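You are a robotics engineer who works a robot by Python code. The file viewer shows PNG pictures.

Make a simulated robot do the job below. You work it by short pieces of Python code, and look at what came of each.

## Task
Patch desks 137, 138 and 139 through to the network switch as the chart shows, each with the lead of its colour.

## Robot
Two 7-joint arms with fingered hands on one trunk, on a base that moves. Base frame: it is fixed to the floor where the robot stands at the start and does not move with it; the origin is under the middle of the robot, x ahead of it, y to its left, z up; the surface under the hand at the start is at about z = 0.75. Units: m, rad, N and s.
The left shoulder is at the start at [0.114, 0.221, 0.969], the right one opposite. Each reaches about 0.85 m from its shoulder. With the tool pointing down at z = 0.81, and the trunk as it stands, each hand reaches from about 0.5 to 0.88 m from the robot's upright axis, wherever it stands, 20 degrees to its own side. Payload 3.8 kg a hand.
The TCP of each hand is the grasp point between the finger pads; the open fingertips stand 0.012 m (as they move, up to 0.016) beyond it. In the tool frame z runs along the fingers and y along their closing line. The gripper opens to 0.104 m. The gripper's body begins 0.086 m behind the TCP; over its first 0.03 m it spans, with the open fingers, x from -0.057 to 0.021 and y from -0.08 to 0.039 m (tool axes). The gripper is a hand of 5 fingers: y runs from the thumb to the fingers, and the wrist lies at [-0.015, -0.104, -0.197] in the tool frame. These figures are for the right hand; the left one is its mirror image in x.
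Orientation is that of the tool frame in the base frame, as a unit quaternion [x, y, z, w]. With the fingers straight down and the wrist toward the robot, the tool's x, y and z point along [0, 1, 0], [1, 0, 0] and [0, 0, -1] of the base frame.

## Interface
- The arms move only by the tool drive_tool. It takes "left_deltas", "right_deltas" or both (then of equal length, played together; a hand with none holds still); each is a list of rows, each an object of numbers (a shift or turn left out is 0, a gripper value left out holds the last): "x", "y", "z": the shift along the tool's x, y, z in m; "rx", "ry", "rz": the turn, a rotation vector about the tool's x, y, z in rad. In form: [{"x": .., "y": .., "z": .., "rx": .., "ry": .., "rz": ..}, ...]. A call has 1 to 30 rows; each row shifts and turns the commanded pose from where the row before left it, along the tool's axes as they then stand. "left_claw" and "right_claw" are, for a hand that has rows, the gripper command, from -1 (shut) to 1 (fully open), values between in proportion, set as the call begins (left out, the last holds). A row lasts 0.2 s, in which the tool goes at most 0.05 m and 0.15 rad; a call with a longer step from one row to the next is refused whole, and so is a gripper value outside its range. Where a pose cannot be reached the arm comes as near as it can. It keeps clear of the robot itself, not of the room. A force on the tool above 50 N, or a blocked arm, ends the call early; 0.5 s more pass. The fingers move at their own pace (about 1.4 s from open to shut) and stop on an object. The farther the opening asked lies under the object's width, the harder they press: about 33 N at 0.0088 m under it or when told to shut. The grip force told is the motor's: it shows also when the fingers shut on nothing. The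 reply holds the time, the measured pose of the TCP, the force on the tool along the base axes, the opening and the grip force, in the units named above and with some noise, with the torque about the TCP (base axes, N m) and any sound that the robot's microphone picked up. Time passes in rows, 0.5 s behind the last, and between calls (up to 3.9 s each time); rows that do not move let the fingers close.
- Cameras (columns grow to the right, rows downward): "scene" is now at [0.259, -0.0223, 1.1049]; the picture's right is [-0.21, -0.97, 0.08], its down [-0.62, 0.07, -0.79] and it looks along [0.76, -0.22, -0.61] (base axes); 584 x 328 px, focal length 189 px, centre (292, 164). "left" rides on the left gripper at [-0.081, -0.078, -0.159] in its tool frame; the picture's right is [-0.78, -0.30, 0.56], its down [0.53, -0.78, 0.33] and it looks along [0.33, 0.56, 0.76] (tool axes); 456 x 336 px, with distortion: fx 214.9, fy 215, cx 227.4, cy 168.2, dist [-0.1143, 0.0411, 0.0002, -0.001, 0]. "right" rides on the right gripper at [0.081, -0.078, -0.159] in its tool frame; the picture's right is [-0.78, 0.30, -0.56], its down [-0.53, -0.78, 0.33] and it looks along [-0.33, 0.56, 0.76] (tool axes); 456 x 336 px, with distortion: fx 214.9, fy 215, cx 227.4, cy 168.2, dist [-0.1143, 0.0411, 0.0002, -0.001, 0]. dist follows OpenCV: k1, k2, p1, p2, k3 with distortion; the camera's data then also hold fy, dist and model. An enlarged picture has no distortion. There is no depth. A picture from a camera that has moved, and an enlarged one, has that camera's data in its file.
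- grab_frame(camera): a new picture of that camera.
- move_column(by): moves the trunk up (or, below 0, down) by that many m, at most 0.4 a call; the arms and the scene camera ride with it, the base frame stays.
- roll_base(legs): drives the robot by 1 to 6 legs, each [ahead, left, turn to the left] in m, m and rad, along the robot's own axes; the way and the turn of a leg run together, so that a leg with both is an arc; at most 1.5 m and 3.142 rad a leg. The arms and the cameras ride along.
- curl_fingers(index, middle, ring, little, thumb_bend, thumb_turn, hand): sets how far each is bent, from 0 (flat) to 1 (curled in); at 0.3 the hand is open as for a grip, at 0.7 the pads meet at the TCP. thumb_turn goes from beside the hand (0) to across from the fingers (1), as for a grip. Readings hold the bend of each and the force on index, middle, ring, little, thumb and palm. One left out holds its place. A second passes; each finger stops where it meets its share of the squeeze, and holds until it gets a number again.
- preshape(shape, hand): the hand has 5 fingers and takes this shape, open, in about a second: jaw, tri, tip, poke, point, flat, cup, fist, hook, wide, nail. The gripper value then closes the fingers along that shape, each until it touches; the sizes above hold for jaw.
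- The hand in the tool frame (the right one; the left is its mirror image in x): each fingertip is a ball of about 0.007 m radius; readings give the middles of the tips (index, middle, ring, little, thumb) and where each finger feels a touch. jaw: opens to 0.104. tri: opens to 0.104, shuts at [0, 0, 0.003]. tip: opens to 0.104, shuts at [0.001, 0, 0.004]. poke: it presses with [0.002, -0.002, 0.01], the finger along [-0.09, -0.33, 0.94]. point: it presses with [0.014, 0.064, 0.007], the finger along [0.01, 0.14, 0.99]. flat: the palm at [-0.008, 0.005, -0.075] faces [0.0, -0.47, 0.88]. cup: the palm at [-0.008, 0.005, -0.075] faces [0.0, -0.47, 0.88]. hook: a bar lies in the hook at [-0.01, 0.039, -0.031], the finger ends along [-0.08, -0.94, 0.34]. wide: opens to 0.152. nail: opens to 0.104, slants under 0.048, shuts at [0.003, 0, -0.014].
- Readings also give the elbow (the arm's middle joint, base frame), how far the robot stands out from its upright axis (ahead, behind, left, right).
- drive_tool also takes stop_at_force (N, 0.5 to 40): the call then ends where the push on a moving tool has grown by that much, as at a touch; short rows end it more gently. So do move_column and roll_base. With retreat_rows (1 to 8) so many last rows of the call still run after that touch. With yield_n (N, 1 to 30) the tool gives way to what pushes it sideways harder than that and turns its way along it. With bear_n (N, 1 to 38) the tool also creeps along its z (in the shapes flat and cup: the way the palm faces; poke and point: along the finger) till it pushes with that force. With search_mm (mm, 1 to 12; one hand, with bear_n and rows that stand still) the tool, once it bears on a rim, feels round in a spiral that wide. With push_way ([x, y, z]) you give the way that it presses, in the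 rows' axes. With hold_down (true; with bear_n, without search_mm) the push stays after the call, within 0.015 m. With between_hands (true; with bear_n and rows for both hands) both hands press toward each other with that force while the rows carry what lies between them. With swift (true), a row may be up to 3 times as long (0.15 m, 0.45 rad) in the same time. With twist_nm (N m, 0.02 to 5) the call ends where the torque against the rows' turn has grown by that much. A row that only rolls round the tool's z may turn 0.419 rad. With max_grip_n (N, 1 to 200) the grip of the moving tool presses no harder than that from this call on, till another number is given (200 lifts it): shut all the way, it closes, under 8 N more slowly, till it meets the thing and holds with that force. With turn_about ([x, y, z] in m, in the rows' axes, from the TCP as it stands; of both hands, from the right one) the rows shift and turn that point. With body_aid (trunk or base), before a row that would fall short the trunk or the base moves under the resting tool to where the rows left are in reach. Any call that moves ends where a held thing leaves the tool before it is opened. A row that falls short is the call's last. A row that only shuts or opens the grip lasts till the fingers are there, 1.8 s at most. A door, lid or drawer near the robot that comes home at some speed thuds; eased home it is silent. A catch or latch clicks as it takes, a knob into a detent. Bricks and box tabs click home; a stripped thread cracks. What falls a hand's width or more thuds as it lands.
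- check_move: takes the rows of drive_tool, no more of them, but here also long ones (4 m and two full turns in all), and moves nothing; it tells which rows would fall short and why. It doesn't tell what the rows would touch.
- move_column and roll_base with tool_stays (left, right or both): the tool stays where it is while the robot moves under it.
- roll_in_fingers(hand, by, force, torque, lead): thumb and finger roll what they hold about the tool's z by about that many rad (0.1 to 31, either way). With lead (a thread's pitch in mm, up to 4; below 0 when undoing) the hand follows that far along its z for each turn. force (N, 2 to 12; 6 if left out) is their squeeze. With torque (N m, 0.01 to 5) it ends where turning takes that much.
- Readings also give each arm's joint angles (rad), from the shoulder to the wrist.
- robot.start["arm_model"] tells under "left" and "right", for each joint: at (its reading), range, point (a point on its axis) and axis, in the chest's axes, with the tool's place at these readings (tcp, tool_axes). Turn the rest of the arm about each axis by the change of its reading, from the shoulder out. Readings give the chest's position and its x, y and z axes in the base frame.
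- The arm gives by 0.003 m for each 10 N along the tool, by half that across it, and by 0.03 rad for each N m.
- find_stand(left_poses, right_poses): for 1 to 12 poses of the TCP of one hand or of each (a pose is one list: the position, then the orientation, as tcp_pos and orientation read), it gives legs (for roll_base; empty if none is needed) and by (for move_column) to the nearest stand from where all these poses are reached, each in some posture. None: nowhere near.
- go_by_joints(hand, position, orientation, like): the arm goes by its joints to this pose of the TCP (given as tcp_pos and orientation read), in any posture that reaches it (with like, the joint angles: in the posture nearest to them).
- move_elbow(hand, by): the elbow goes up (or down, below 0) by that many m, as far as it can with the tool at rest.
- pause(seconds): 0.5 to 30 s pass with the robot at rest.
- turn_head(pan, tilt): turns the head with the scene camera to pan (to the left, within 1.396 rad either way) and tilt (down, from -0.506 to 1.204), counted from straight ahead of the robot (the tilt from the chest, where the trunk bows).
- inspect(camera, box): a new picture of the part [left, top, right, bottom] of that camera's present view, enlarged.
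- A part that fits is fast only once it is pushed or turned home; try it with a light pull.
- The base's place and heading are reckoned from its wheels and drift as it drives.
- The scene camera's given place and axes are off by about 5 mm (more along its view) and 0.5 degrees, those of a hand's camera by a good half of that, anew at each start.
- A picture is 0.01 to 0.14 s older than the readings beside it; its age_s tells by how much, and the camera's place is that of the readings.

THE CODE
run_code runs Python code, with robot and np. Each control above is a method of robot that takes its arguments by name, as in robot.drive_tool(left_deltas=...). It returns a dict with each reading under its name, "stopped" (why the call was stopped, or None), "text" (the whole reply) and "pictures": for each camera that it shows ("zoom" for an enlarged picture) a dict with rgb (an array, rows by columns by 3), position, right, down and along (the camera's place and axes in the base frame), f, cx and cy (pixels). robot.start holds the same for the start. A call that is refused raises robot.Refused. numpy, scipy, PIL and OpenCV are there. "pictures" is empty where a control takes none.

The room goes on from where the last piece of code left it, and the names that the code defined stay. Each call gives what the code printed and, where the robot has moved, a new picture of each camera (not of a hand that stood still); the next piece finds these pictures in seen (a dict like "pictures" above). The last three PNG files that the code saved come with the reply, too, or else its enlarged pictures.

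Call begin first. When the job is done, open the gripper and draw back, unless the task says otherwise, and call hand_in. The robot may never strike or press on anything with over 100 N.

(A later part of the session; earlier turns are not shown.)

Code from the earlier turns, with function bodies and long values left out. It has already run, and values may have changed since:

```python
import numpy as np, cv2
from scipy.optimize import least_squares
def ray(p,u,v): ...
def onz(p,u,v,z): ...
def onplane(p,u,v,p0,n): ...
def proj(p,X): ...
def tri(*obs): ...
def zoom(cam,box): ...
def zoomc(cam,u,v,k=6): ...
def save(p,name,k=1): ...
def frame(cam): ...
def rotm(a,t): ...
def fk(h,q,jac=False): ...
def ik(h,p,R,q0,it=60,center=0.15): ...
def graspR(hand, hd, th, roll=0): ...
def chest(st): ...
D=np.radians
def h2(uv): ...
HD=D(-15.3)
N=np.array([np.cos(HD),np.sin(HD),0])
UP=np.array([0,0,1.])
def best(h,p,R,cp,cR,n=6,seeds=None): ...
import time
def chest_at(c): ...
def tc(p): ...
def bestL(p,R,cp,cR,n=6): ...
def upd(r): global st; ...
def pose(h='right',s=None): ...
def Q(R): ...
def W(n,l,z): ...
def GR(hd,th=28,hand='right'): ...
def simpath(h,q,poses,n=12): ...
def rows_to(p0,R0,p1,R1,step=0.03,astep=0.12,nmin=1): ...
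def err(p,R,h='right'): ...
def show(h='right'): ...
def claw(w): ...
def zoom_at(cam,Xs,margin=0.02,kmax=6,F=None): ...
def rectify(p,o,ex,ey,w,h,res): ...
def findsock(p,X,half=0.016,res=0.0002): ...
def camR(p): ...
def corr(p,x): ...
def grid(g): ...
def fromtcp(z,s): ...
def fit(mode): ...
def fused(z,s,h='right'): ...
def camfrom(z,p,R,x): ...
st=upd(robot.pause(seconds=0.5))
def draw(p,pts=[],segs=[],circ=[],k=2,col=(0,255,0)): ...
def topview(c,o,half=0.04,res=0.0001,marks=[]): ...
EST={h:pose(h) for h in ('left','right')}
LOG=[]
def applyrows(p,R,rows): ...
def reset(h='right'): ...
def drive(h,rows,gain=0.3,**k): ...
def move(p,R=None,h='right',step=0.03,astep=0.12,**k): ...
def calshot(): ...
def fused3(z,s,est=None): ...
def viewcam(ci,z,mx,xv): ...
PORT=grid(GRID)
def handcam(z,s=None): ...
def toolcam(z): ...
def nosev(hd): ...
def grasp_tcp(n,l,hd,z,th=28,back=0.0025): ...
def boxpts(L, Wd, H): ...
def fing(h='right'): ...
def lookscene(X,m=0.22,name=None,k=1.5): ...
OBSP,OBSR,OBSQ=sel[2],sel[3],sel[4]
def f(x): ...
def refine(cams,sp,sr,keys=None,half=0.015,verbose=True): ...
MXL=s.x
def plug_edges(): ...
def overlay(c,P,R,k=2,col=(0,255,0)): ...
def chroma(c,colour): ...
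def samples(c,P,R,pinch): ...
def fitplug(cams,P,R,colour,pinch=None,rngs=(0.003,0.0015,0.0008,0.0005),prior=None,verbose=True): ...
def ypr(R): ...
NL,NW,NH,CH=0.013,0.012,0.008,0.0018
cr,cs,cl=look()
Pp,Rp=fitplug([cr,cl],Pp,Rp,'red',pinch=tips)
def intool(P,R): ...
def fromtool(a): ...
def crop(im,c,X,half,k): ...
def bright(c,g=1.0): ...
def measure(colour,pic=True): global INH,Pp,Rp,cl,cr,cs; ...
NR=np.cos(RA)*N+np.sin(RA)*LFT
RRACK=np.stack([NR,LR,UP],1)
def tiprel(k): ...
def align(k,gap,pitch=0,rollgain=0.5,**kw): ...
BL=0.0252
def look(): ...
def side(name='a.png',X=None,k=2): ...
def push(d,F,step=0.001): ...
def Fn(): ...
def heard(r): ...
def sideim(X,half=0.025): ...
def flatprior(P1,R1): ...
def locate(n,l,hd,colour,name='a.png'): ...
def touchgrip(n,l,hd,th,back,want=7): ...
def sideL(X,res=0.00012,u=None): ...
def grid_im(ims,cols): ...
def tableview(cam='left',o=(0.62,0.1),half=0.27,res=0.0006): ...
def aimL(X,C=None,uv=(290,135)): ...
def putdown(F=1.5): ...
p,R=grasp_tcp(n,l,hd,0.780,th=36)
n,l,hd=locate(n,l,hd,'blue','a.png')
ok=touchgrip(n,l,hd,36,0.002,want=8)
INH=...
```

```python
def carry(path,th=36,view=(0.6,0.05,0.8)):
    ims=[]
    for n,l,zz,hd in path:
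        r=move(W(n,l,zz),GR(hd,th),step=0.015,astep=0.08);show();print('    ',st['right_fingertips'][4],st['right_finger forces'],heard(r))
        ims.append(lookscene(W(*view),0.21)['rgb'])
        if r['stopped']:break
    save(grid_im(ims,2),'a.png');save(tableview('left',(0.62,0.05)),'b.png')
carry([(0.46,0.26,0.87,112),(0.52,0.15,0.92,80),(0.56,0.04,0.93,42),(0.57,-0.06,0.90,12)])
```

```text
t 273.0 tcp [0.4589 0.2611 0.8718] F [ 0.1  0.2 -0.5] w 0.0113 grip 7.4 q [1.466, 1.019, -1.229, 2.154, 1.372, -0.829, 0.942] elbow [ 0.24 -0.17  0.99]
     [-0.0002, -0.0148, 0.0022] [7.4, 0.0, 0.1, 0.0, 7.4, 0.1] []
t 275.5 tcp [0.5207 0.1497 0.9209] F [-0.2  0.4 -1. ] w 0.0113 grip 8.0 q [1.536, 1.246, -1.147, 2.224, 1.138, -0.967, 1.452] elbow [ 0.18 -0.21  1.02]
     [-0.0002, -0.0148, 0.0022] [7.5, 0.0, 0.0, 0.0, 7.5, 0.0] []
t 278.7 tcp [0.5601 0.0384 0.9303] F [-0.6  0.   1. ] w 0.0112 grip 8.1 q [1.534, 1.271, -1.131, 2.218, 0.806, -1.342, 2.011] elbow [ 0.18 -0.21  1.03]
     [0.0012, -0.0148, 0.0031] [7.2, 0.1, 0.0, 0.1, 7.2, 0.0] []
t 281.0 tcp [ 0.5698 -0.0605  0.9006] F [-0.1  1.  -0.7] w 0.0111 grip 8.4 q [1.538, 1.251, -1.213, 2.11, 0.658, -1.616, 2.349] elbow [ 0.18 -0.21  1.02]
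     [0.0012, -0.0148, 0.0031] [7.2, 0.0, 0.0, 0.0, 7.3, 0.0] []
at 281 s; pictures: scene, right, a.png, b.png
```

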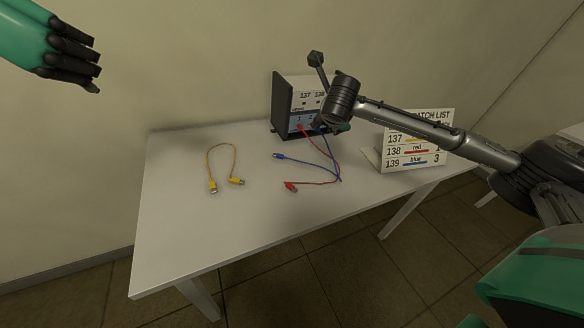

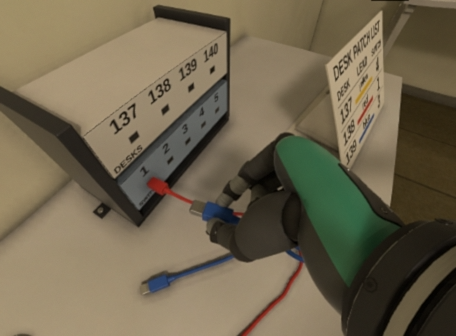

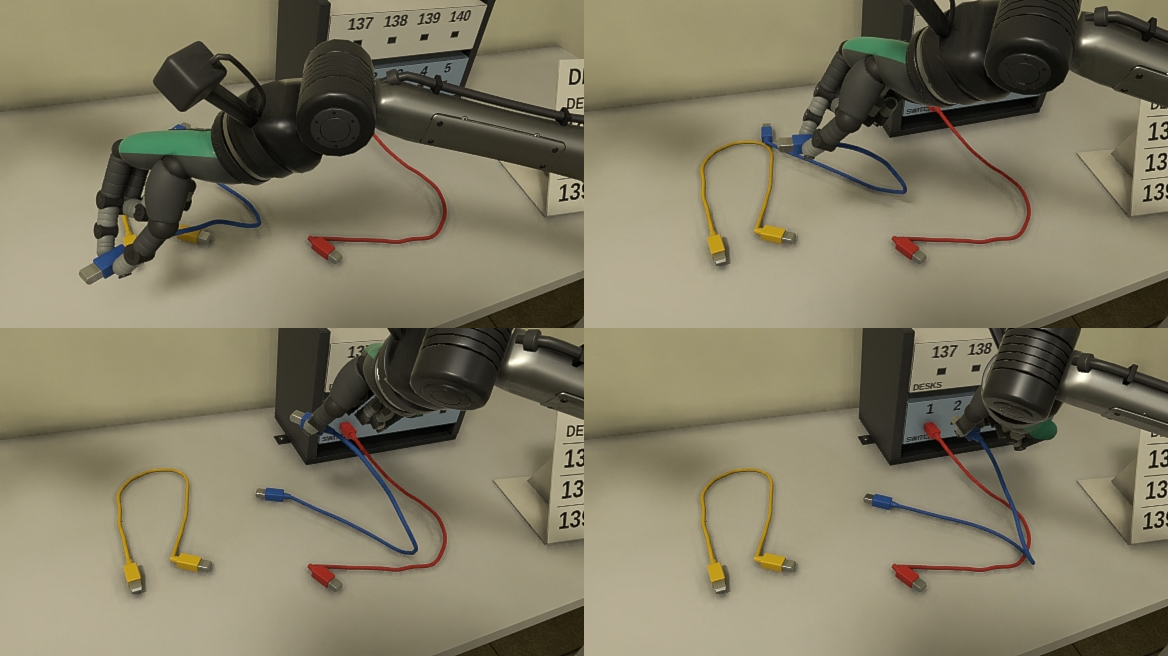

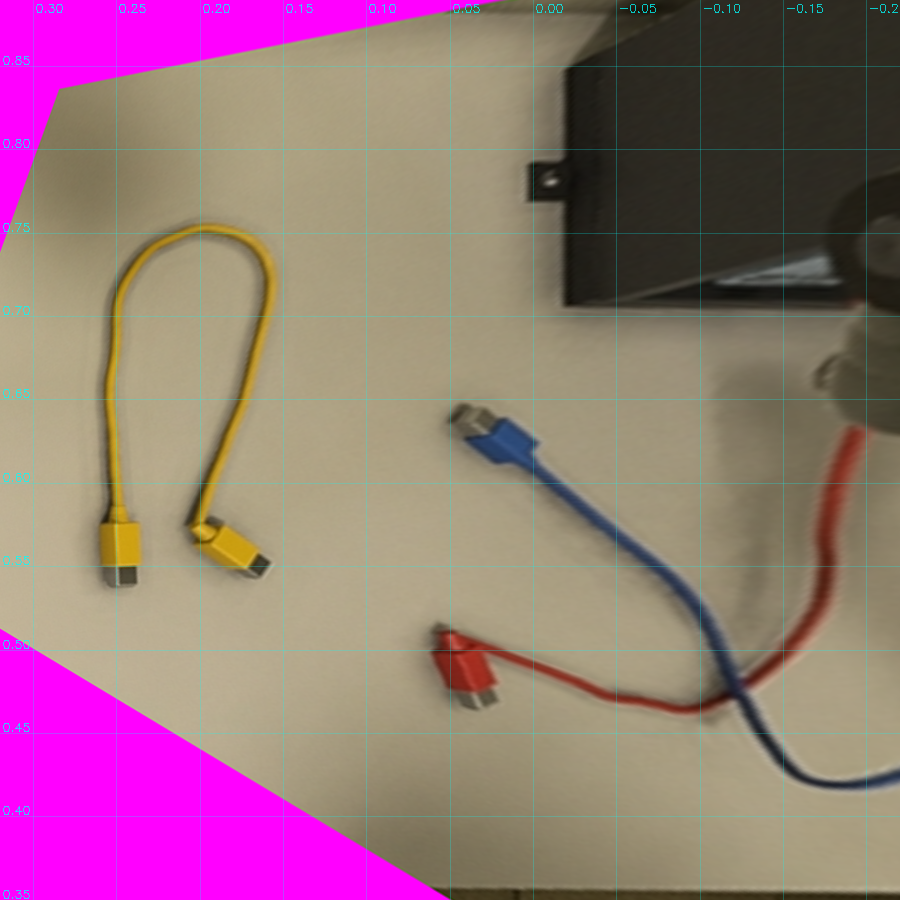

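```python
def gotoL(C,X):
    EST_save=EST['left'];EST['left']=(OBSP,OBSR);pL,RL=aimL(X,C,uv=(300,110));EST['left']=EST_save
    r=move(pL,RL,h='left');show('left');print('   ',LOG[-1])
gotoL(W(0.60,0.39,0.93),W(0.69,-0.15,0.85))
carry([(0.60,-0.13,0.86,3),(0.625,-0.168,0.83,0)])
measure('blue');print(tiprel('3'))
save(lookscene(W(0.58,-0.05,0.8),0.2),'c.png',2)
```

```text
t 283.1 tcp [0.666  0.2207 0.9961] F [-0.4  0.2 -0.7] w 0.096 grip 0.1 q [1.354, 0.374, -0.801, 1.293, -1.082, 0.88, 0.583] elbow [0.32 0.59 0.93]
    (array([-0.5075,  1.2921, -0.1444]), array([0.3082, 0.2409, 0.1565]))
t 285.5 tcp [ 0.5986 -0.1292  0.8602] F [ 0.   0.6 -0.2] w 0.011 grip 8.0 q [1.464, 1.229, -1.229, 1.899, 0.579, -1.543, 2.386] elbow [ 0.19 -0.21  1.01]
     [-0.0006, -0.0163, 0.0024] [7.2, 0.0, 0.0, 0.1, 7.1, 0.0] []
t 287.8 tcp [ 0.6256 -0.1679  0.8315] F [ 0.4 -1.  -0.6] w 0.0111 grip 8.5 q [1.424, 1.176, -1.237, 1.714, 0.536, -1.44, 2.379] elbow [ 0.2 -0.2  1. ]
     [0.0003, -0.0162, 0.003] [7.0, 0.0, 0.1, 0.1, 7.3, 0.0] []
  sockets ['137', '138', '139', '2', '3', '4', '5'] rms px 0.05 [ 0.1  0.5 -0.4  2.6 -0.3  0.4]
  sockets ['2', '3', '4', '5', '137', '138', '139', '140', '2', '3', '4', '5'] rms px 0.47 [-1.3  0.5 -3.2 -2.5  2.1  2.5]
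  fit n [84, 37] med px 0.39
  plug [ 0.6311 -0.1668  0.8248] hd/up/roll [-2.4 18.4 12.4] tip [ 0.6554 -0.1678  0.8328] in tool [ 0.0015 -0.0012  0.0081]
[-47.5359   2.036   14.5264]
at 295 s; pictures: scene, right, left, a.png, b.png, c.png
```

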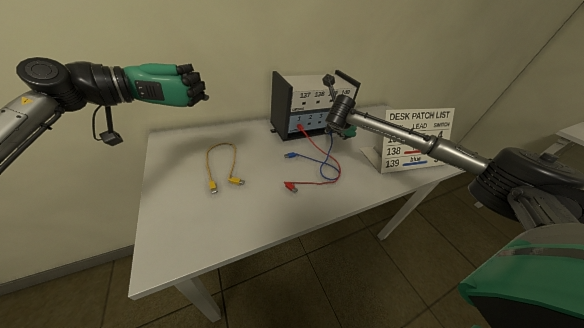

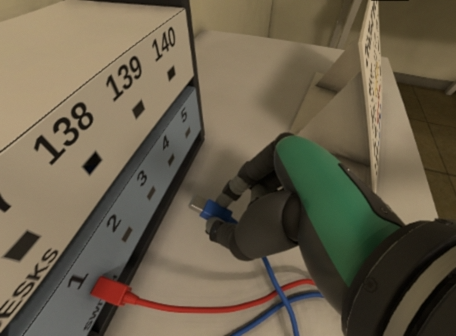

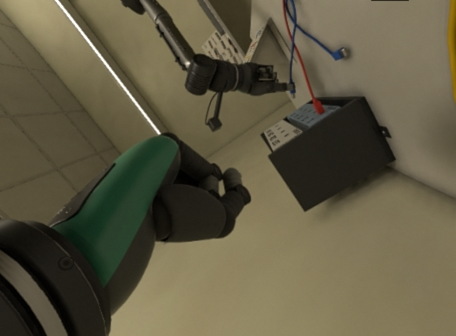

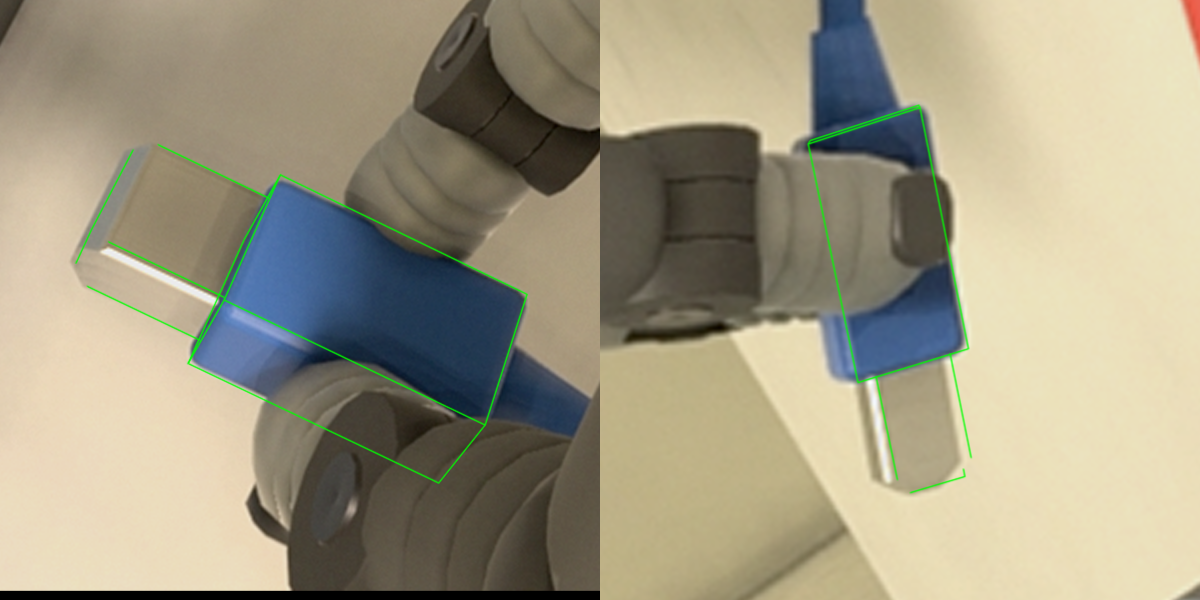

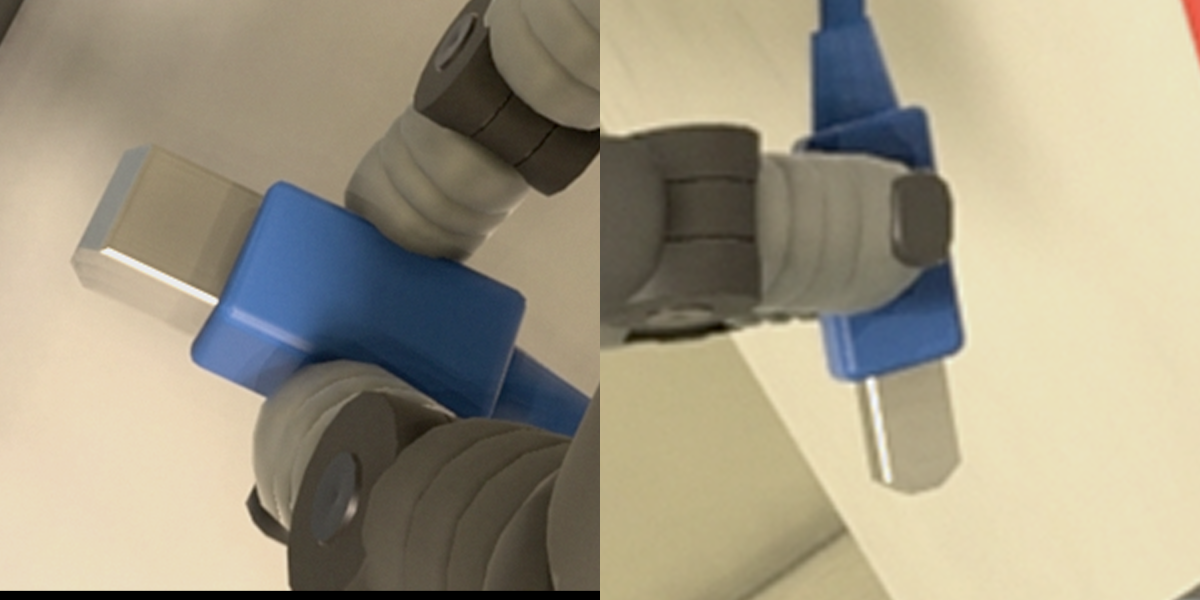

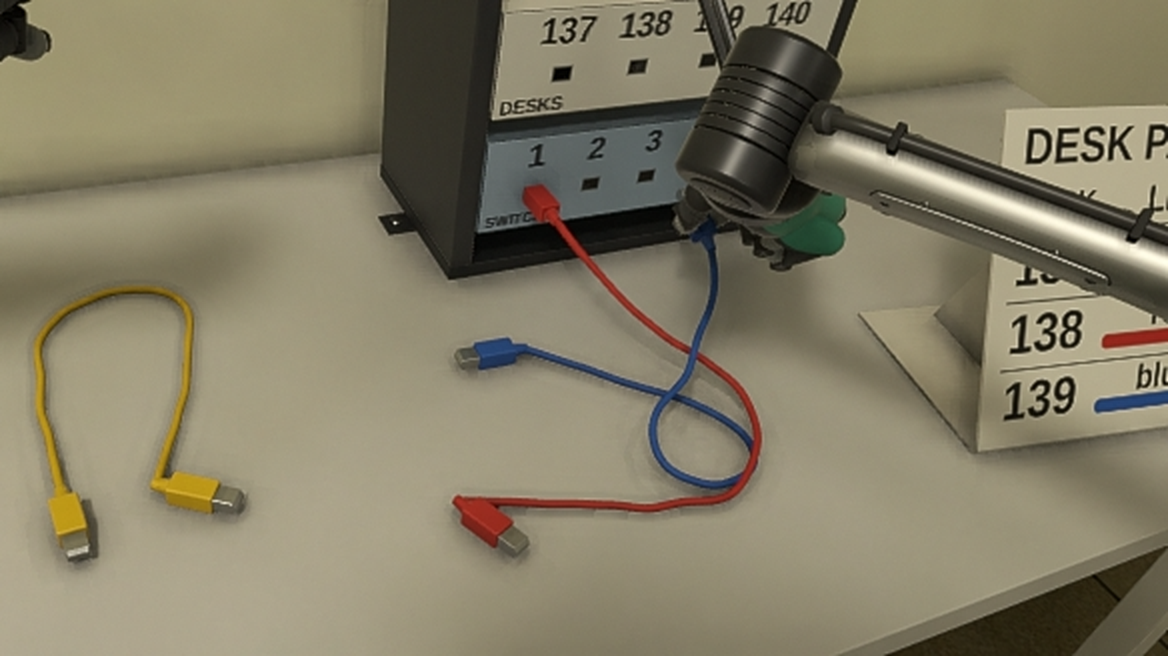

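```python
def refine(cams,sp,sr,keys=None,half=0.015,verbose=True):
    x=np.zeros(6)
    for it in range(2):
        ob=[]
        for c in cams:
            cc=corr(c,x)
            for k in keys or PORT:
                if k in USED:continue
                u,v=proj(cc,PORT[k]);H_,W_=c['rgb'].shape[:2]
                if not(8<u<W_-8 and 8<v<H_-8):continue
                uv,im,sz=findsock(cc,PORT[k],half if it==0 else 0.014)
                if uv is not None and 0.0115<sz[0]<0.0158 and 0.008<sz[1]<0.011:ob.append((c,k,uv))
        if len(set(o[1] for o in ob))<2:print('  too few sockets');return None if it==0 else x
        def f(x):return np.r_[np.concatenate([(proj(corr(c,x),PORT[k])-uv)/0.2 for c,k,uv in ob]),x[:3]/sp,x[3:]/sr]
        s=least_squares(f,x,x_scale=0.001,loss='soft_l1');x=s.x
    if verbose:print('  sockets',[k for c,k,uv in ob],'px',(np.linalg.norm(s.fun[:-6].reshape(-1,2),axis=1)*0.2).round(1),(x*1000).round(1))
    return x
USED={'1'};LASTL=None
def look():
    global LASTL
    upd(robot.pause(seconds=0.5))
    p,R=EST['right'];ctr=p+R@np.array([0.008,0,0.006])
    F=frame('right');zr=zoom_at('right',[ctr],0.03,F=F);cr=handcam(zr);cs=None
    if (PORT['3']-cr['position'])@NR>0.055:
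        vis=[PORT[k] for k in PORT if 5<proj(F,PORT[k])[0]<451 and 5<proj(F,PORT[k])[1]<331 and k not in USED]
        vis.sort(key=lambda X:np.linalg.norm(X-ctr))
        cs=handcam(zoom_at('right',vis[:6],0.015,F=F))
        x=refine([cs],0.0007,0.002,half=0.018)
        if x is not None:cr=corr(cr,x);cs=corr(cs,x)
    F=frame('left');zl=corr(zoom_at('left',[ctr+0.01*N],0.035,F=F),MXL);zl2=corr(zoom_at('left',list(PORT.values()),0.015,F=F),MXL)
    x=refine([zl,zl2],0.0015,0.004,half=0.022)
    if x is not None:zl=corr(zl,x);LASTL=zl
    elif LASTL is not None:
        for k in('position','right','down','along'):zl[k]=LASTL[k]
    return cr,cs,zl
def measure(colour,pic=True,roll0=None,relook=True):
    global INH,Pp,Rp,cr,cs,cl
    if relook:cr,cs,cl=look()
    p,R=EST['right']
    tips=[p+R@np.array(st['right_fingertips'][i]) for i in(0,4)]
    P0,R0=fromtool(INH)
    def inroll(R1):
        return np.degrees(np.arcsin(np.clip(-R[:,1]@R1[:,2]*-1,-1,1)))
    def pri(P1,R1):
        a=R.T@(P1-p)
        return np.r_[(a-np.array([0.001,-0.002,0.007]))/np.array([0.003,0.0015,0.002]),(inroll(R1)-(roll0 or 0))/0.7,0,0]
    R0=R0@rotm([1,0,0],D((roll0 or 0)-inroll(R0)))
    Pp,Rp=fitplug([cr,cl],P0,R0,colour,pinch=tips,rngs=(0.003,0.0025,0.0015,0.0008,0.0005),prior=pri);INH=intool(Pp,Rp)
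    print('  plug',tc(Pp),'hd/up/roll',ypr(Rp).round(1),'inroll %.1f'%inroll(Rp),'in tool',INH[0])
    if pic:
        X=Pp+Rp[:,0]*0.006
        a=crop(overlay(bright(cr),Pp,Rp,2),cr,X,300,2);b=crop(overlay(bright(cl),Pp,Rp,5),cl,X,300,5)
        a0=crop(draw(bright(cr),k=2),cr,X,300,2);b0=crop(draw(bright(cl),k=5),cl,X,300,5)
        save(np.hstack([a,b]),'a.png');save(np.hstack([a0,b0]),'b.png')
measure('blue',roll0=2);print(tiprel('3'))
```

```text
sockets ['138', '139', '2', '3', '4', '5'] px [0.1 0.1 0.  0.  0.  0.1] [ 0.1  0.6 -0.5  2.4 -0.2  0.8]
  sockets ['2', '3', '4', '5', '137', '138', '139', '140', '2', '3', '4', '5'] px [1.8 0.4 0.2 0.2 0.5 0.  0.1 0.3 1.3 0.4 0.2 0.2] [-1.5  0.5 -3.4 -2.5  2.2  2.8]
  fit n [72, 71] med px 0.21
  plug [ 0.6304 -0.1656  0.8261] hd/up/roll [-3.9 25.6  3.7] inroll 2.1 in tool [ 0.0017 -0.0024  0.0066]
[-49.454    2.6978  18.8802]
at 303 s; pictures: scene, a.png, b.png
```

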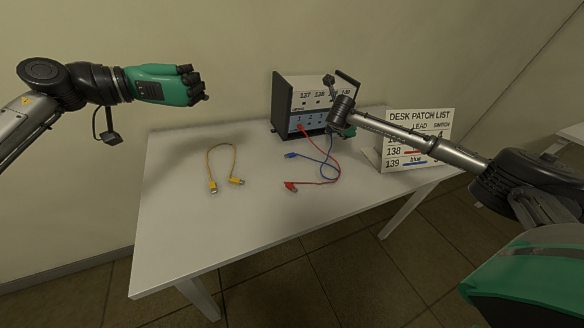

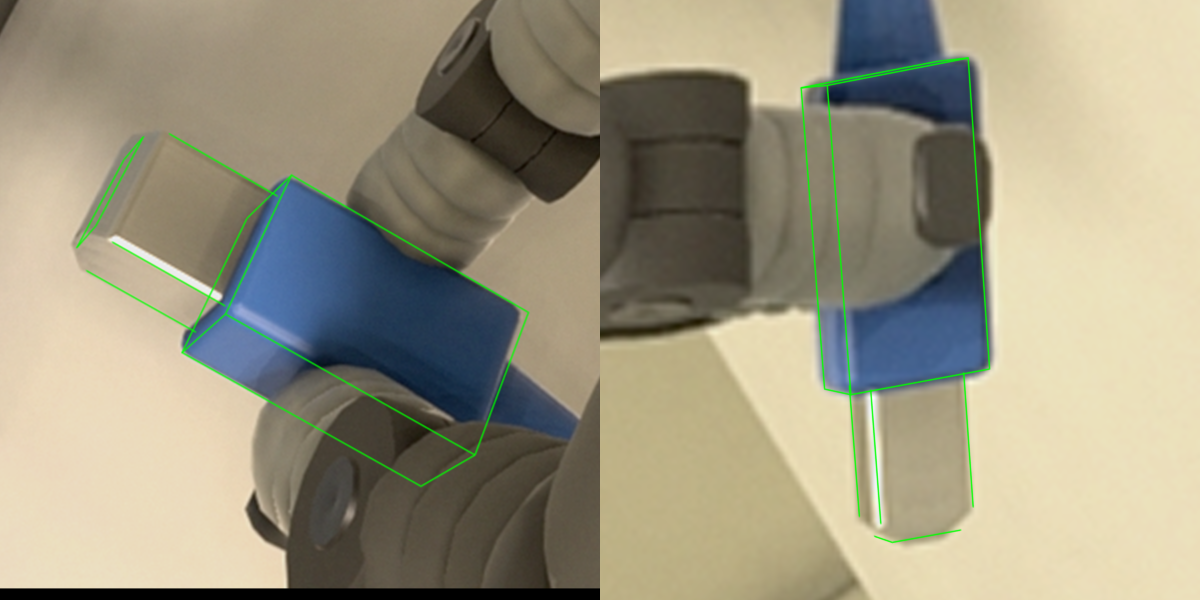

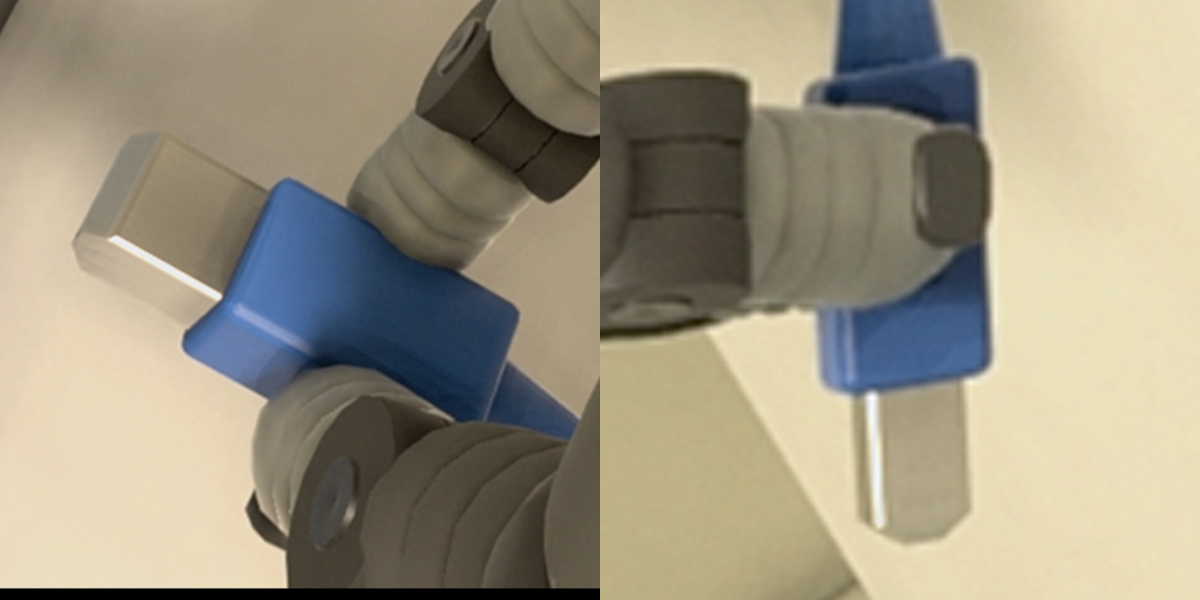

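```python
r=move(W(0.635,-0.168,0.79),GR(0,36),step=0.012);show()
r=move(W(0.635,-0.168,0.757),GR(0,36),step=0.002,stop_at_force=2.0);show();fing()
def snap(): 
    p,R=EST['right'];return zoom_at('right',[p+R@np.array([0.008,0,0.006])],0.03)
z0=snap()
r=drive('right',[{}]*3,claw=-1,max_grip_n=11);show();fing()
z1=snap()
save(grid_im([bright(z0)['rgb'],bright(z1)['rgb']],2),'a.png',1.4)
save(sideL(pose()[0]),'b.png',1.5)
save(lookscene(W(0.58,-0.1,0.78),0.15),'c.png',2)
```

```text
t 309.1 tcp [ 0.6336 -0.1673  0.7894] F [-0.2 -0.6  0.3] w 0.0088 grip 8.1 q [1.408, 1.136, -1.314, 1.644, 0.497, -1.368, 2.442] elbow [ 0.21 -0.19  0.99]
STOPPED: stopped in row 17 (right hand): the force on the tool changed by as much as was asked; the commanded pose now lies on the row's line, as far along as the tool got
t 313.2 tcp [ 0.6348 -0.1667  0.7626] F [-0.6  0.6  0.3] w 0.0081 grip 7.8 q [1.361, 1.112, -1.318, 1.606, 0.466, -1.325, 2.478] elbow [ 0.21 -0.19  0.98]
tips [0.0018, 0.0075, 0.004] [0.0009, -0.0135, 0.0027] touch [[0.0014, 0.0049, 0.0035], None, None, None, [0.0006, -0.0106, 0.0026]] ff [6.2, 0.0, 0.1, 0.1, 6.4, 0.1]
t 314.9 tcp [ 0.635  -0.1667  0.7629] F [ 0.3 -0.4 -0.1] w 0.0084 grip 10.9 q [1.361, 1.11, -1.318, 1.606, 0.466, -1.325, 2.478] elbow [ 0.21 -0.19  0.98]
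tips [0.0003, 0.0077, 0.0032] [0.0008, -0.0123, 0.0017] touch [[0.0009, 0.0049, 0.003], None, None, None, [0.0, -0.0104, 0.0022]] ff [9.8, 0.0, 0.1, 0.0, 9.7, 0.1]
at 318 s; pictures: scene, right, a.png, b.png, c.png
```

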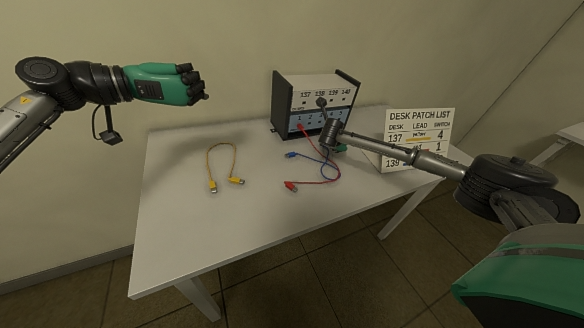

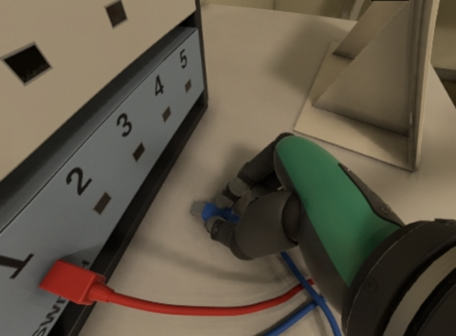

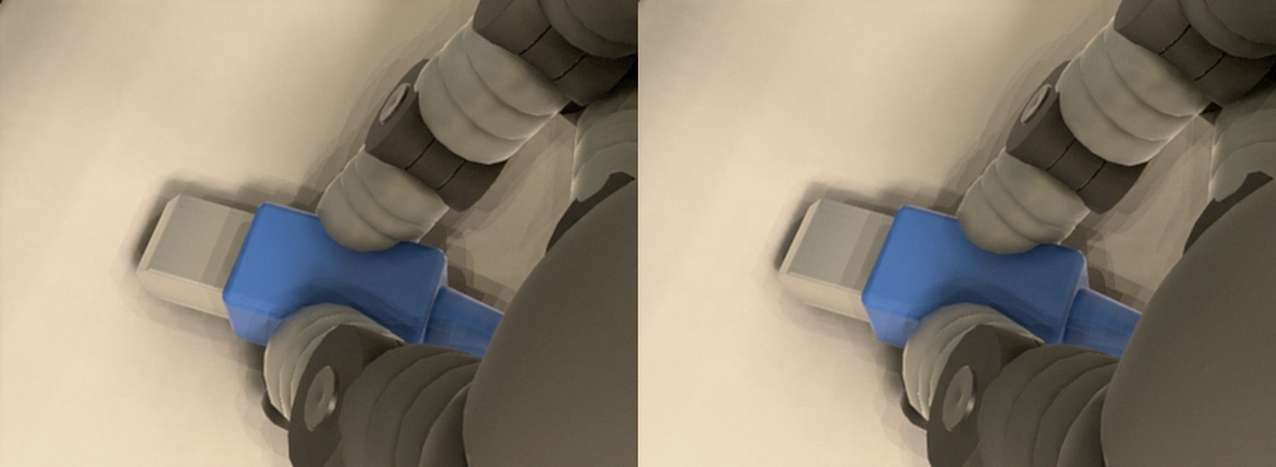

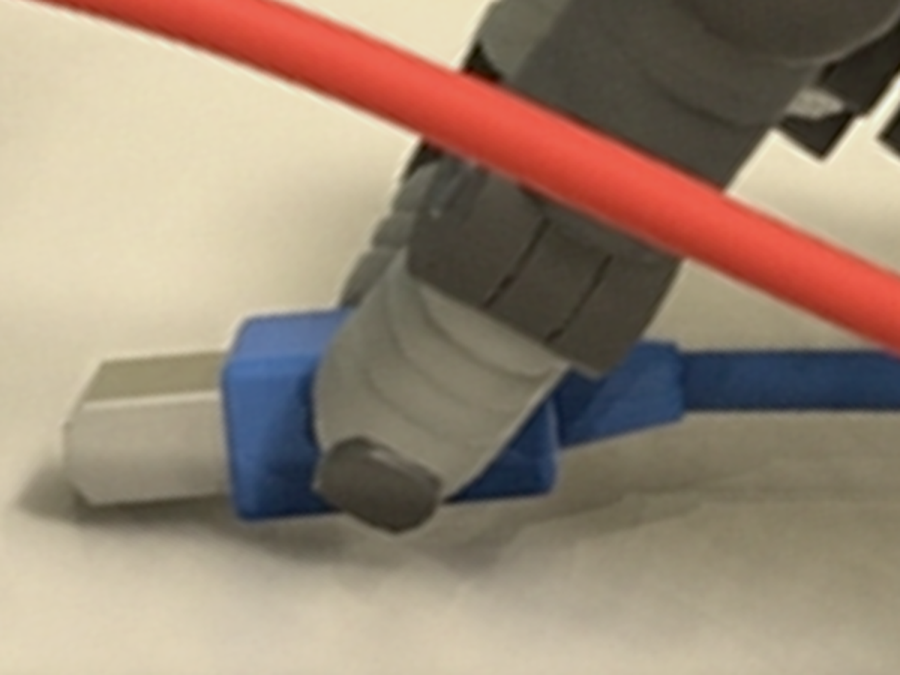

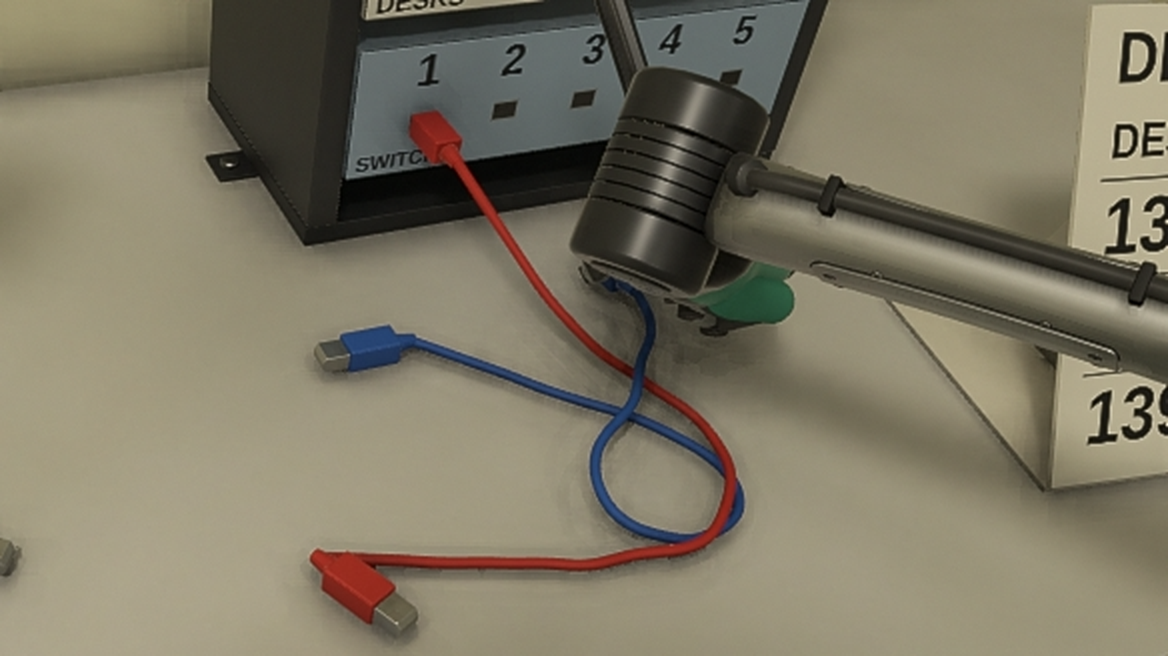

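```python
r=drive('right',[{}]*5,claw=claw(0.030));show()
r=move(EST['right'][0]+UP*0.022,step=0.006);show()
robot.pause(seconds=3)
n,l,hd=locate(0.64,-0.166,0,'blue','a.png')
save(sideL(W(n,l,0.76)),'b.png',1.5)
save(lookscene(W(0.58,-0.1,0.78),0.15),'c.png',2)
t0=time.time();F=frame('right');t1=time.time();z=zoomc('right',220,215,6);t2=time.time();print('frame %.2f zoom %.2f'%(t1-t0,t2-t1))
t0=time.time();measure('blue',False,relook=False);print('fit %.2f'%(time.time()-t0))
```

```text
t 320.1 tcp [ 0.6349 -0.1667  0.763 ] F [ 0.6 -0.9  0.5] w 0.032 grip 0.0 q [1.361, 1.112, -1.318, 1.606, 0.466, -1.325, 2.478] elbow [ 0.21 -0.19  0.98]
t 321.3 tcp [ 0.6361 -0.1685  0.7858] F [-0.5 -0.9 -0.5] w 0.032 grip 0.0 q [1.386, 1.126, -1.29, 1.63, 0.49, -1.358, 2.44] elbow [ 0.21 -0.19  0.98]
  fit n [70] med px 0.54
  located [ 0.6405 -0.1678  0.7555] [-25.3   0.    0. ]
frame 0.27 zoom 0.37
  fit n [1] med px 0.00
  plug [ 0.6402 -0.1652  0.78  ] hd/up/roll [-24.1 -36.9 -14.8] inroll 0.0 in tool [ 0.001 -0.002  0.007]
fit 0.16
at 325 s; pictures: scene, right, a.png, b.png, c.png
```

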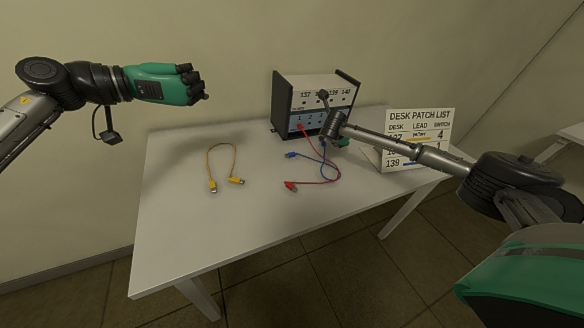

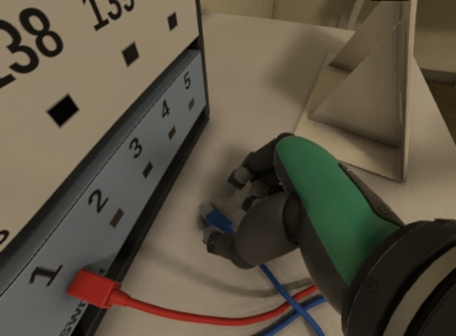

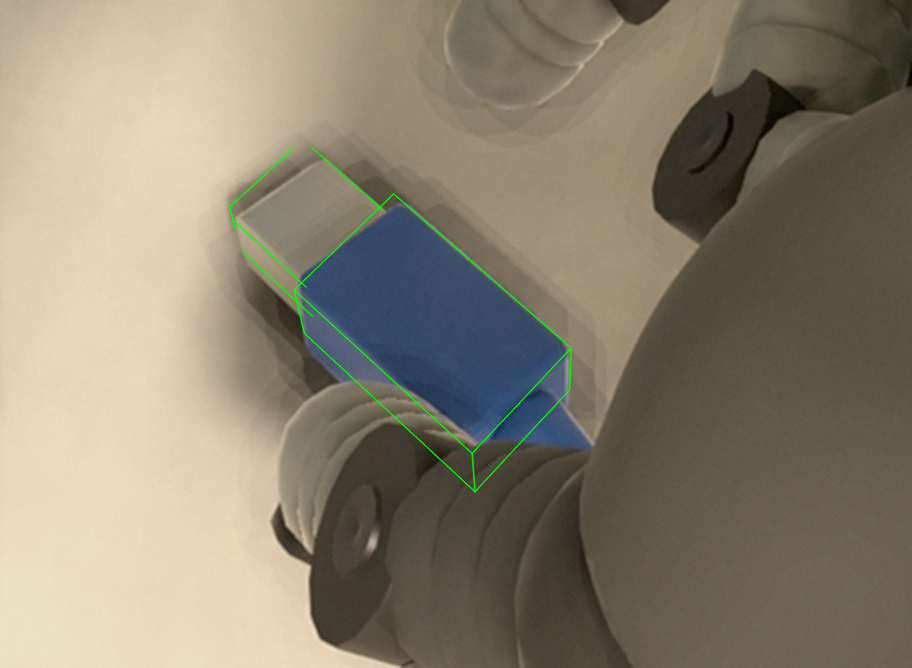

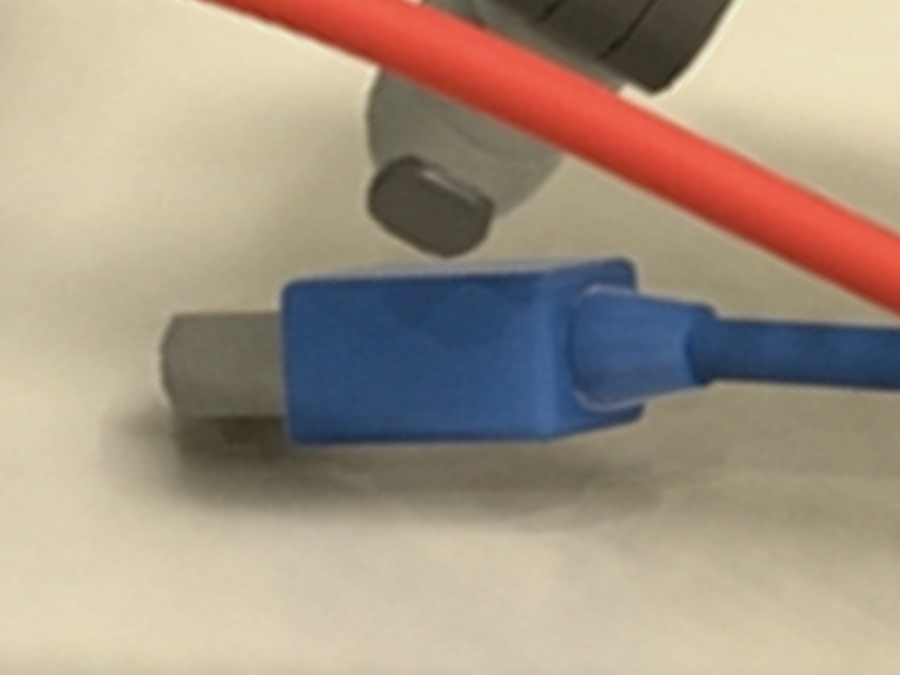

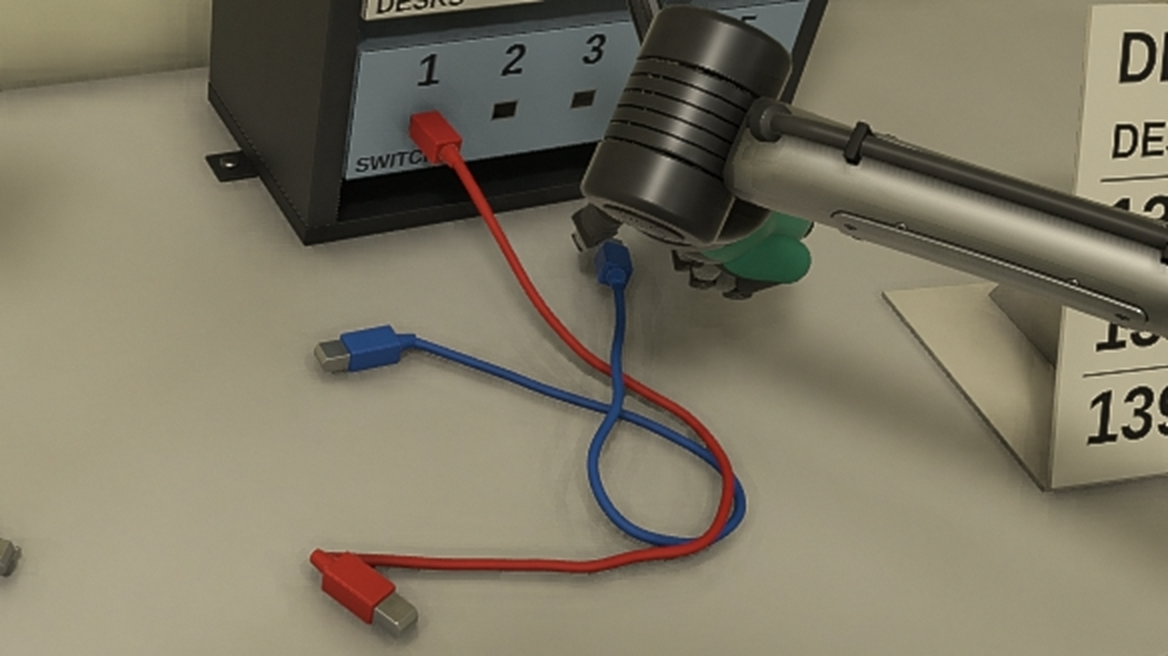

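```python
FR0=frame('right');FL0=frame('left')
def fakeR():
    p,R=EST['right'];return camfrom(FR0,p,R,np.zeros(6))
def quickref(c,keys,half=0.016):
    ob=[]
    for k in keys:
        if k in USED:continue
        u,v=proj(c,PORT[k]);H_,W_=c['rgb'].shape[:2]
        if not(8<u<W_-8 and 8<v<H_-8):continue
        uv,im,sz=findsock(c,PORT[k],half,0.0003)
        if uv is not None and 0.0115<sz[0]<0.0158 and 0.008<sz[1]<0.011:ob.append((k,uv))
    if not ob:return c,[]
    X=np.array([PORT[k] for k,uv in ob]);U=np.array([uv for k,uv in ob])
    s=least_squares(lambda x:np.r_[((proj(corr(c,x),X)-U)/0.3).ravel(),x[:3]/0.001,x[3:]/0.0015],np.zeros(6),x_scale=0.001,loss='soft_l1',max_nfev=10)
    return corr(c,s.x),[(k,round(float(e),1)) for (k,uv),e in zip(ob,np.linalg.norm(s.fun[:-6].reshape(-1,2),axis=1)*0.3)]+[(s.x*1000).round(1)]
def setleft(skip=()):
    global LREF,FL0
    FL0=frame('left');z=corr(zoom_at('left',list(PORT.values()),0.015,F=FL0),MXL)
    x=refine([z],0.0015,0.004,keys=[k for k in PORT if k not in skip],half=0.022);LREF=corr(z,x)
SKIP=['2']
def look():
    global LREF
    p,R=EST['right'];ctr=p+R@np.array([0.008,0,0.006])
    zl=zoom_at('left',[ctr+0.015*N],0.03,F=FL0);zr=zoom_at('right',[ctr],0.03,F=fakeR())
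    for k in('position','right','down','along'):zl[k]=LREF[k]
    zl,info=quickref(zl,[k for k in PORT if k not in SKIP]);print('  ',info);LREF=zl
    return handcam(zr),None,zl
setleft(SKIP)
t0=time.time();cr,cs,cl=look();print(time.time()-t0)
X=W(n,l,0.758);zr=handcam(zoom_at('right',[X],0.03));zl=zoom_at('left',[X],0.03,F=FL0)
for k in('position','right','down','along'):zl[k]=LREF[k]
p,R=EST['right'];tips=[p+R@np.array(st['right_fingertips'][i]) for i in(0,4)]
Pb,Rb=fitplug([zr,zl],X,rotm([0,0,1],HD+D(-25))@rotm([0,1,0],D(8)),'blue',pinch=tips,rngs=(0.004,0.003,0.0015,0.0008));print(tc(Pb),ypr(Rb))
save(np.hstack([crop(overlay(bright(zr),Pb,Rb,2),zr,Pb,300,2),crop(overlay(bright(zl),Pb,Rb,5),zl,Pb,300,5)]),'a.png')
cp,cR=chest(st);print(simpath('right',np.array(st['right_joint angles']),[(W(n,l,0.763),GR(-20,32))]))
```

```text
sockets ['137', '138', '139', '140', '3', '4', '5'] px [0.  0.1 0.  0.  0.  0.1 0. ] [-1.7  1.  -1.4  0.2  0.8  3.2]
   [('3', 0.0), ('4', 0.1), ('5', 0.1), array([ 0.1, -0.1, -0.1, -0.2, -0.1, -0. ])]
0.7717080116271973
  fit n [80, 100] med px 0.21
[ 0.64   -0.1658  0.7593] [-27.9944  -9.1592  10.3932]
(np.float64(0.3870334010022767), np.float64(5.202079229525472e-16), [(array([ 0.88,  0.14,  0.1 ,  1.35, -0.68, -1.57,  1.82]), array([0.26, 0.02, 0.82]))])
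at 325 s; pictures: a.png
```

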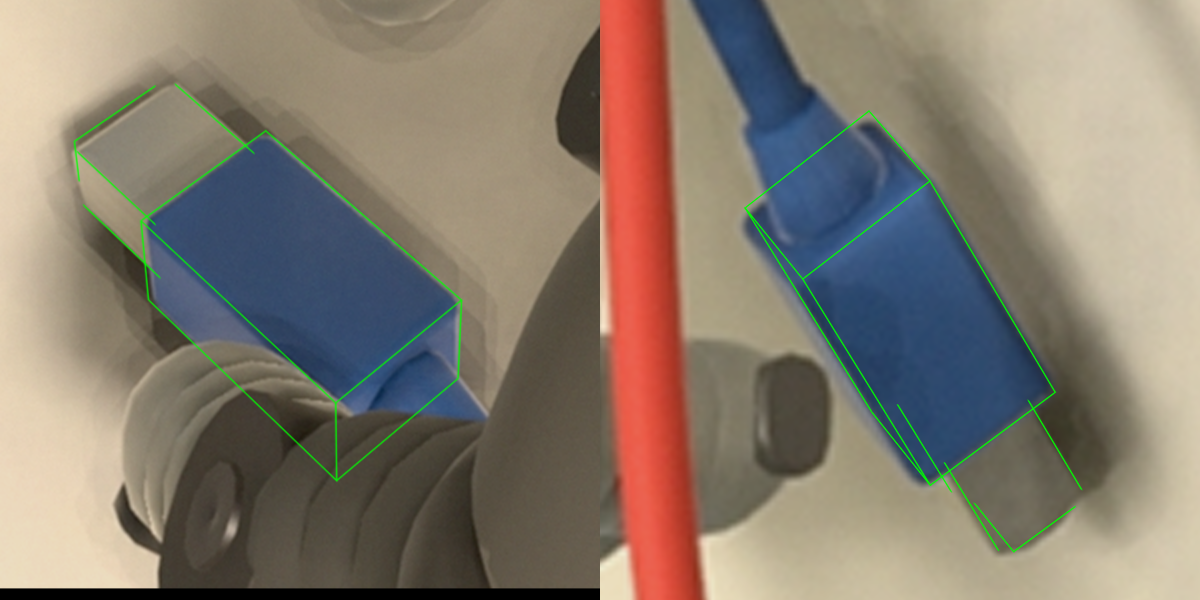

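```python
def inroll(R1): return np.degrees(np.arcsin(np.clip(EST['right'][1][:,1]@R1[:,2],-1,1)))
HIST=[]
def measure(colour,relook=True,wide=True):
    global INH,Pp,Rp,cr,cs,cl
    if relook:cr,cs,cl=look()
    p,R=EST['right'];tips=[p+R@np.array(st['right_fingertips'][i]) for i in(0,4)]
    P0,R0=fromtool(INH);r0=inroll(R0);a0=INH[0].copy()
    def mk(sig):
        return lambda P1,R1:np.r_[(R.T@(P1-p)-a0)/np.array([0.003,0.002,0.003]),(inroll(R1)-r0)/sig,0,0]
    if wide:P0,R0=fitplug([cr,cl],P0,R0,colour,pinch=tips,rngs=(0.004,0.003,0.002),prior=mk(0.7),verbose=False)
    Pp,Rp=fitplug([cr,cl],P0,R0,colour,pinch=tips,rngs=(0.0015,0.0009,0.0006),prior=mk(2.0));INH=intool(Pp,Rp)
    print('  t',st['time'],'hd/up/roll',ypr(Rp).round(1),'inroll %.1f'%inroll(Rp),'in tool',INH[0],'w',st['right_width'],'grip',st['right_gripper_force'])
    HIST.append((cr,cl,Pp,Rp))
def showfit(idx=(-1,),name='a.png',raw=None):
    rows=[]
    for i in idx:
        cr,cl,P,R=HIST[i];X=P+R[:,0]*0.008
        rows.append(np.hstack([crop(overlay(bright(cr),P,R,2),cr,X,300,2)[60:540],crop(overlay(bright(cl),P,R,4),cl,X,300,4)[60:540]]))
    save(np.vstack(rows),name)
    if raw:save(np.hstack([crop(draw(bright(cr),k=2),cr,X,300,2),crop(draw(bright(cl),k=4),cl,X,300,4)]),raw)
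t=tc(Pb)
ok=touchgrip(t[0],t[1],-24,30,0.0025,want=9);print(ok)
if ok:
    INH=intool(Pb,rotm(UP,D(3))@Rb);INH[0][1]=-0.002
    r=move(EST['right'][0]+UP*0.012,step=0.006);fing()
    p0,R0=EST['right'];Rd=RRACK@rotm([1,0,0],D(4));Pd=PORT['3']-NR*0.018-Rd[:,0]*(BL/2+NL);Rt=Rd@INH[1].T
    r=move(Pd-Rt@INH[0],Rt,step=0.012,astep=0.1);show();fing()
    measure('blue');print(tiprel('3'))
    robot.pause(seconds=1.0);measure('blue',wide=False);print(tiprel('3'))
    showfit((-2,-1),raw='b.png')
```

```text
STOPPED: stopped in row 7 (right hand): the force on the tool changed by as much as was asked; the commanded pose now lies on the row's line, as far along as the tool got
t 328.0 tcp [ 0.636  -0.1639  0.7626] F [ 0.   0.2 -0.7] w 0.0305 grip 6.1 q [1.435, 0.838, -1.285, 1.306, 0.539, -1.705, 2.592] elbow [ 0.27 -0.14  0.96]
   touch None
t 330.1 tcp [ 0.636  -0.1639  0.7627] F [-0.8  0.4  0.8] w 0.0128 grip 4.0 q [1.435, 0.838, -1.285, 1.306, 0.539, -1.705, 2.592] elbow [ 0.27 -0.14  0.97]
tips [0.0006, 0.0121, 0.0044] [0.0009, -0.0142, 0.0027] touch [[0.0022, 0.0066, 0.0039], None, None, None, [-0.0015, -0.01, 0.0046]] ff [3.5, 0.1, 0.1, 0.0, 4.4, 0.0]
t 331.2 tcp [ 0.6362 -0.1637  0.7624] F [0.4 0.  0.7] w 0.0129 grip 8.1 q [1.435, 0.838, -1.285, 1.304, 0.539, -1.705, 2.592] elbow [ 0.27 -0.14  0.97]
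tips [0.0008, 0.0106, 0.004] [0.0008, -0.0136, 0.0026] touch [[0.0014, 0.0069, 0.0041], None, None, None, [-0.0009, -0.0084, 0.0032]] ff [7.8, 0.0, 0.0, 0.0, 8.1, 0.0]
True
tips [0.0006, 0.0126, 0.0038] [0.0008, -0.0136, 0.0026] touch [[0.001, 0.0068, 0.0041], None, None, None, [0.0007, -0.0085, 0.0029]] ff [7.7, 0.1, 0.1, 0.1, 7.9, 0.0]
t 333.6 tcp [ 0.6537 -0.1714  0.8205] F [-0.   1.1 -0.9] w 0.0129 grip 9.2 q [1.428, 1.093, -1.292, 1.613, 0.382, -1.398, 2.398] elbow [ 0.22 -0.19  0.98]
tips [0.001, 0.011, 0.0034] [0.0008, -0.0136, 0.0026] touch [[0.0013, 0.0071, 0.0042], None, None, None, [0.0004, -0.0076, 0.002]] ff [7.8, 0.1, 0.0, 0.1, 7.9, 0.0]
   [('140', 0.1), ('3', 0.1), ('4', 0.1), ('5', 0.1), array([-0.2,  0.1,  0.1,  0. ,  0.3, -0.1])]
  fit n [84, 75] med px 0.19
  t 333.6 hd/up/roll [-2.   0.8 -2.8] inroll 4.0 in tool [ 0.0023 -0.0005  0.004 ] w 0.0129 grip 9.2
[-18.8199  -1.9715   1.2326]
   [('140', 0.1), ('3', 0.1), ('4', 0.0), ('5', 0.1), array([-0.1,  0. , -0. , -0.1,  0.2, -0.1])]
  fit n [85, 73] med px 0.30
  t 333.6 hd/up/roll [-1.4  1.6 -2.8] inroll 4.0 in tool [ 0.0026 -0.0006  0.0036] w 0.0129 grip 9.2
[-18.7952  -1.5015   2.0189]
at 335 s; pictures: scene, right, a.png, b.png
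```

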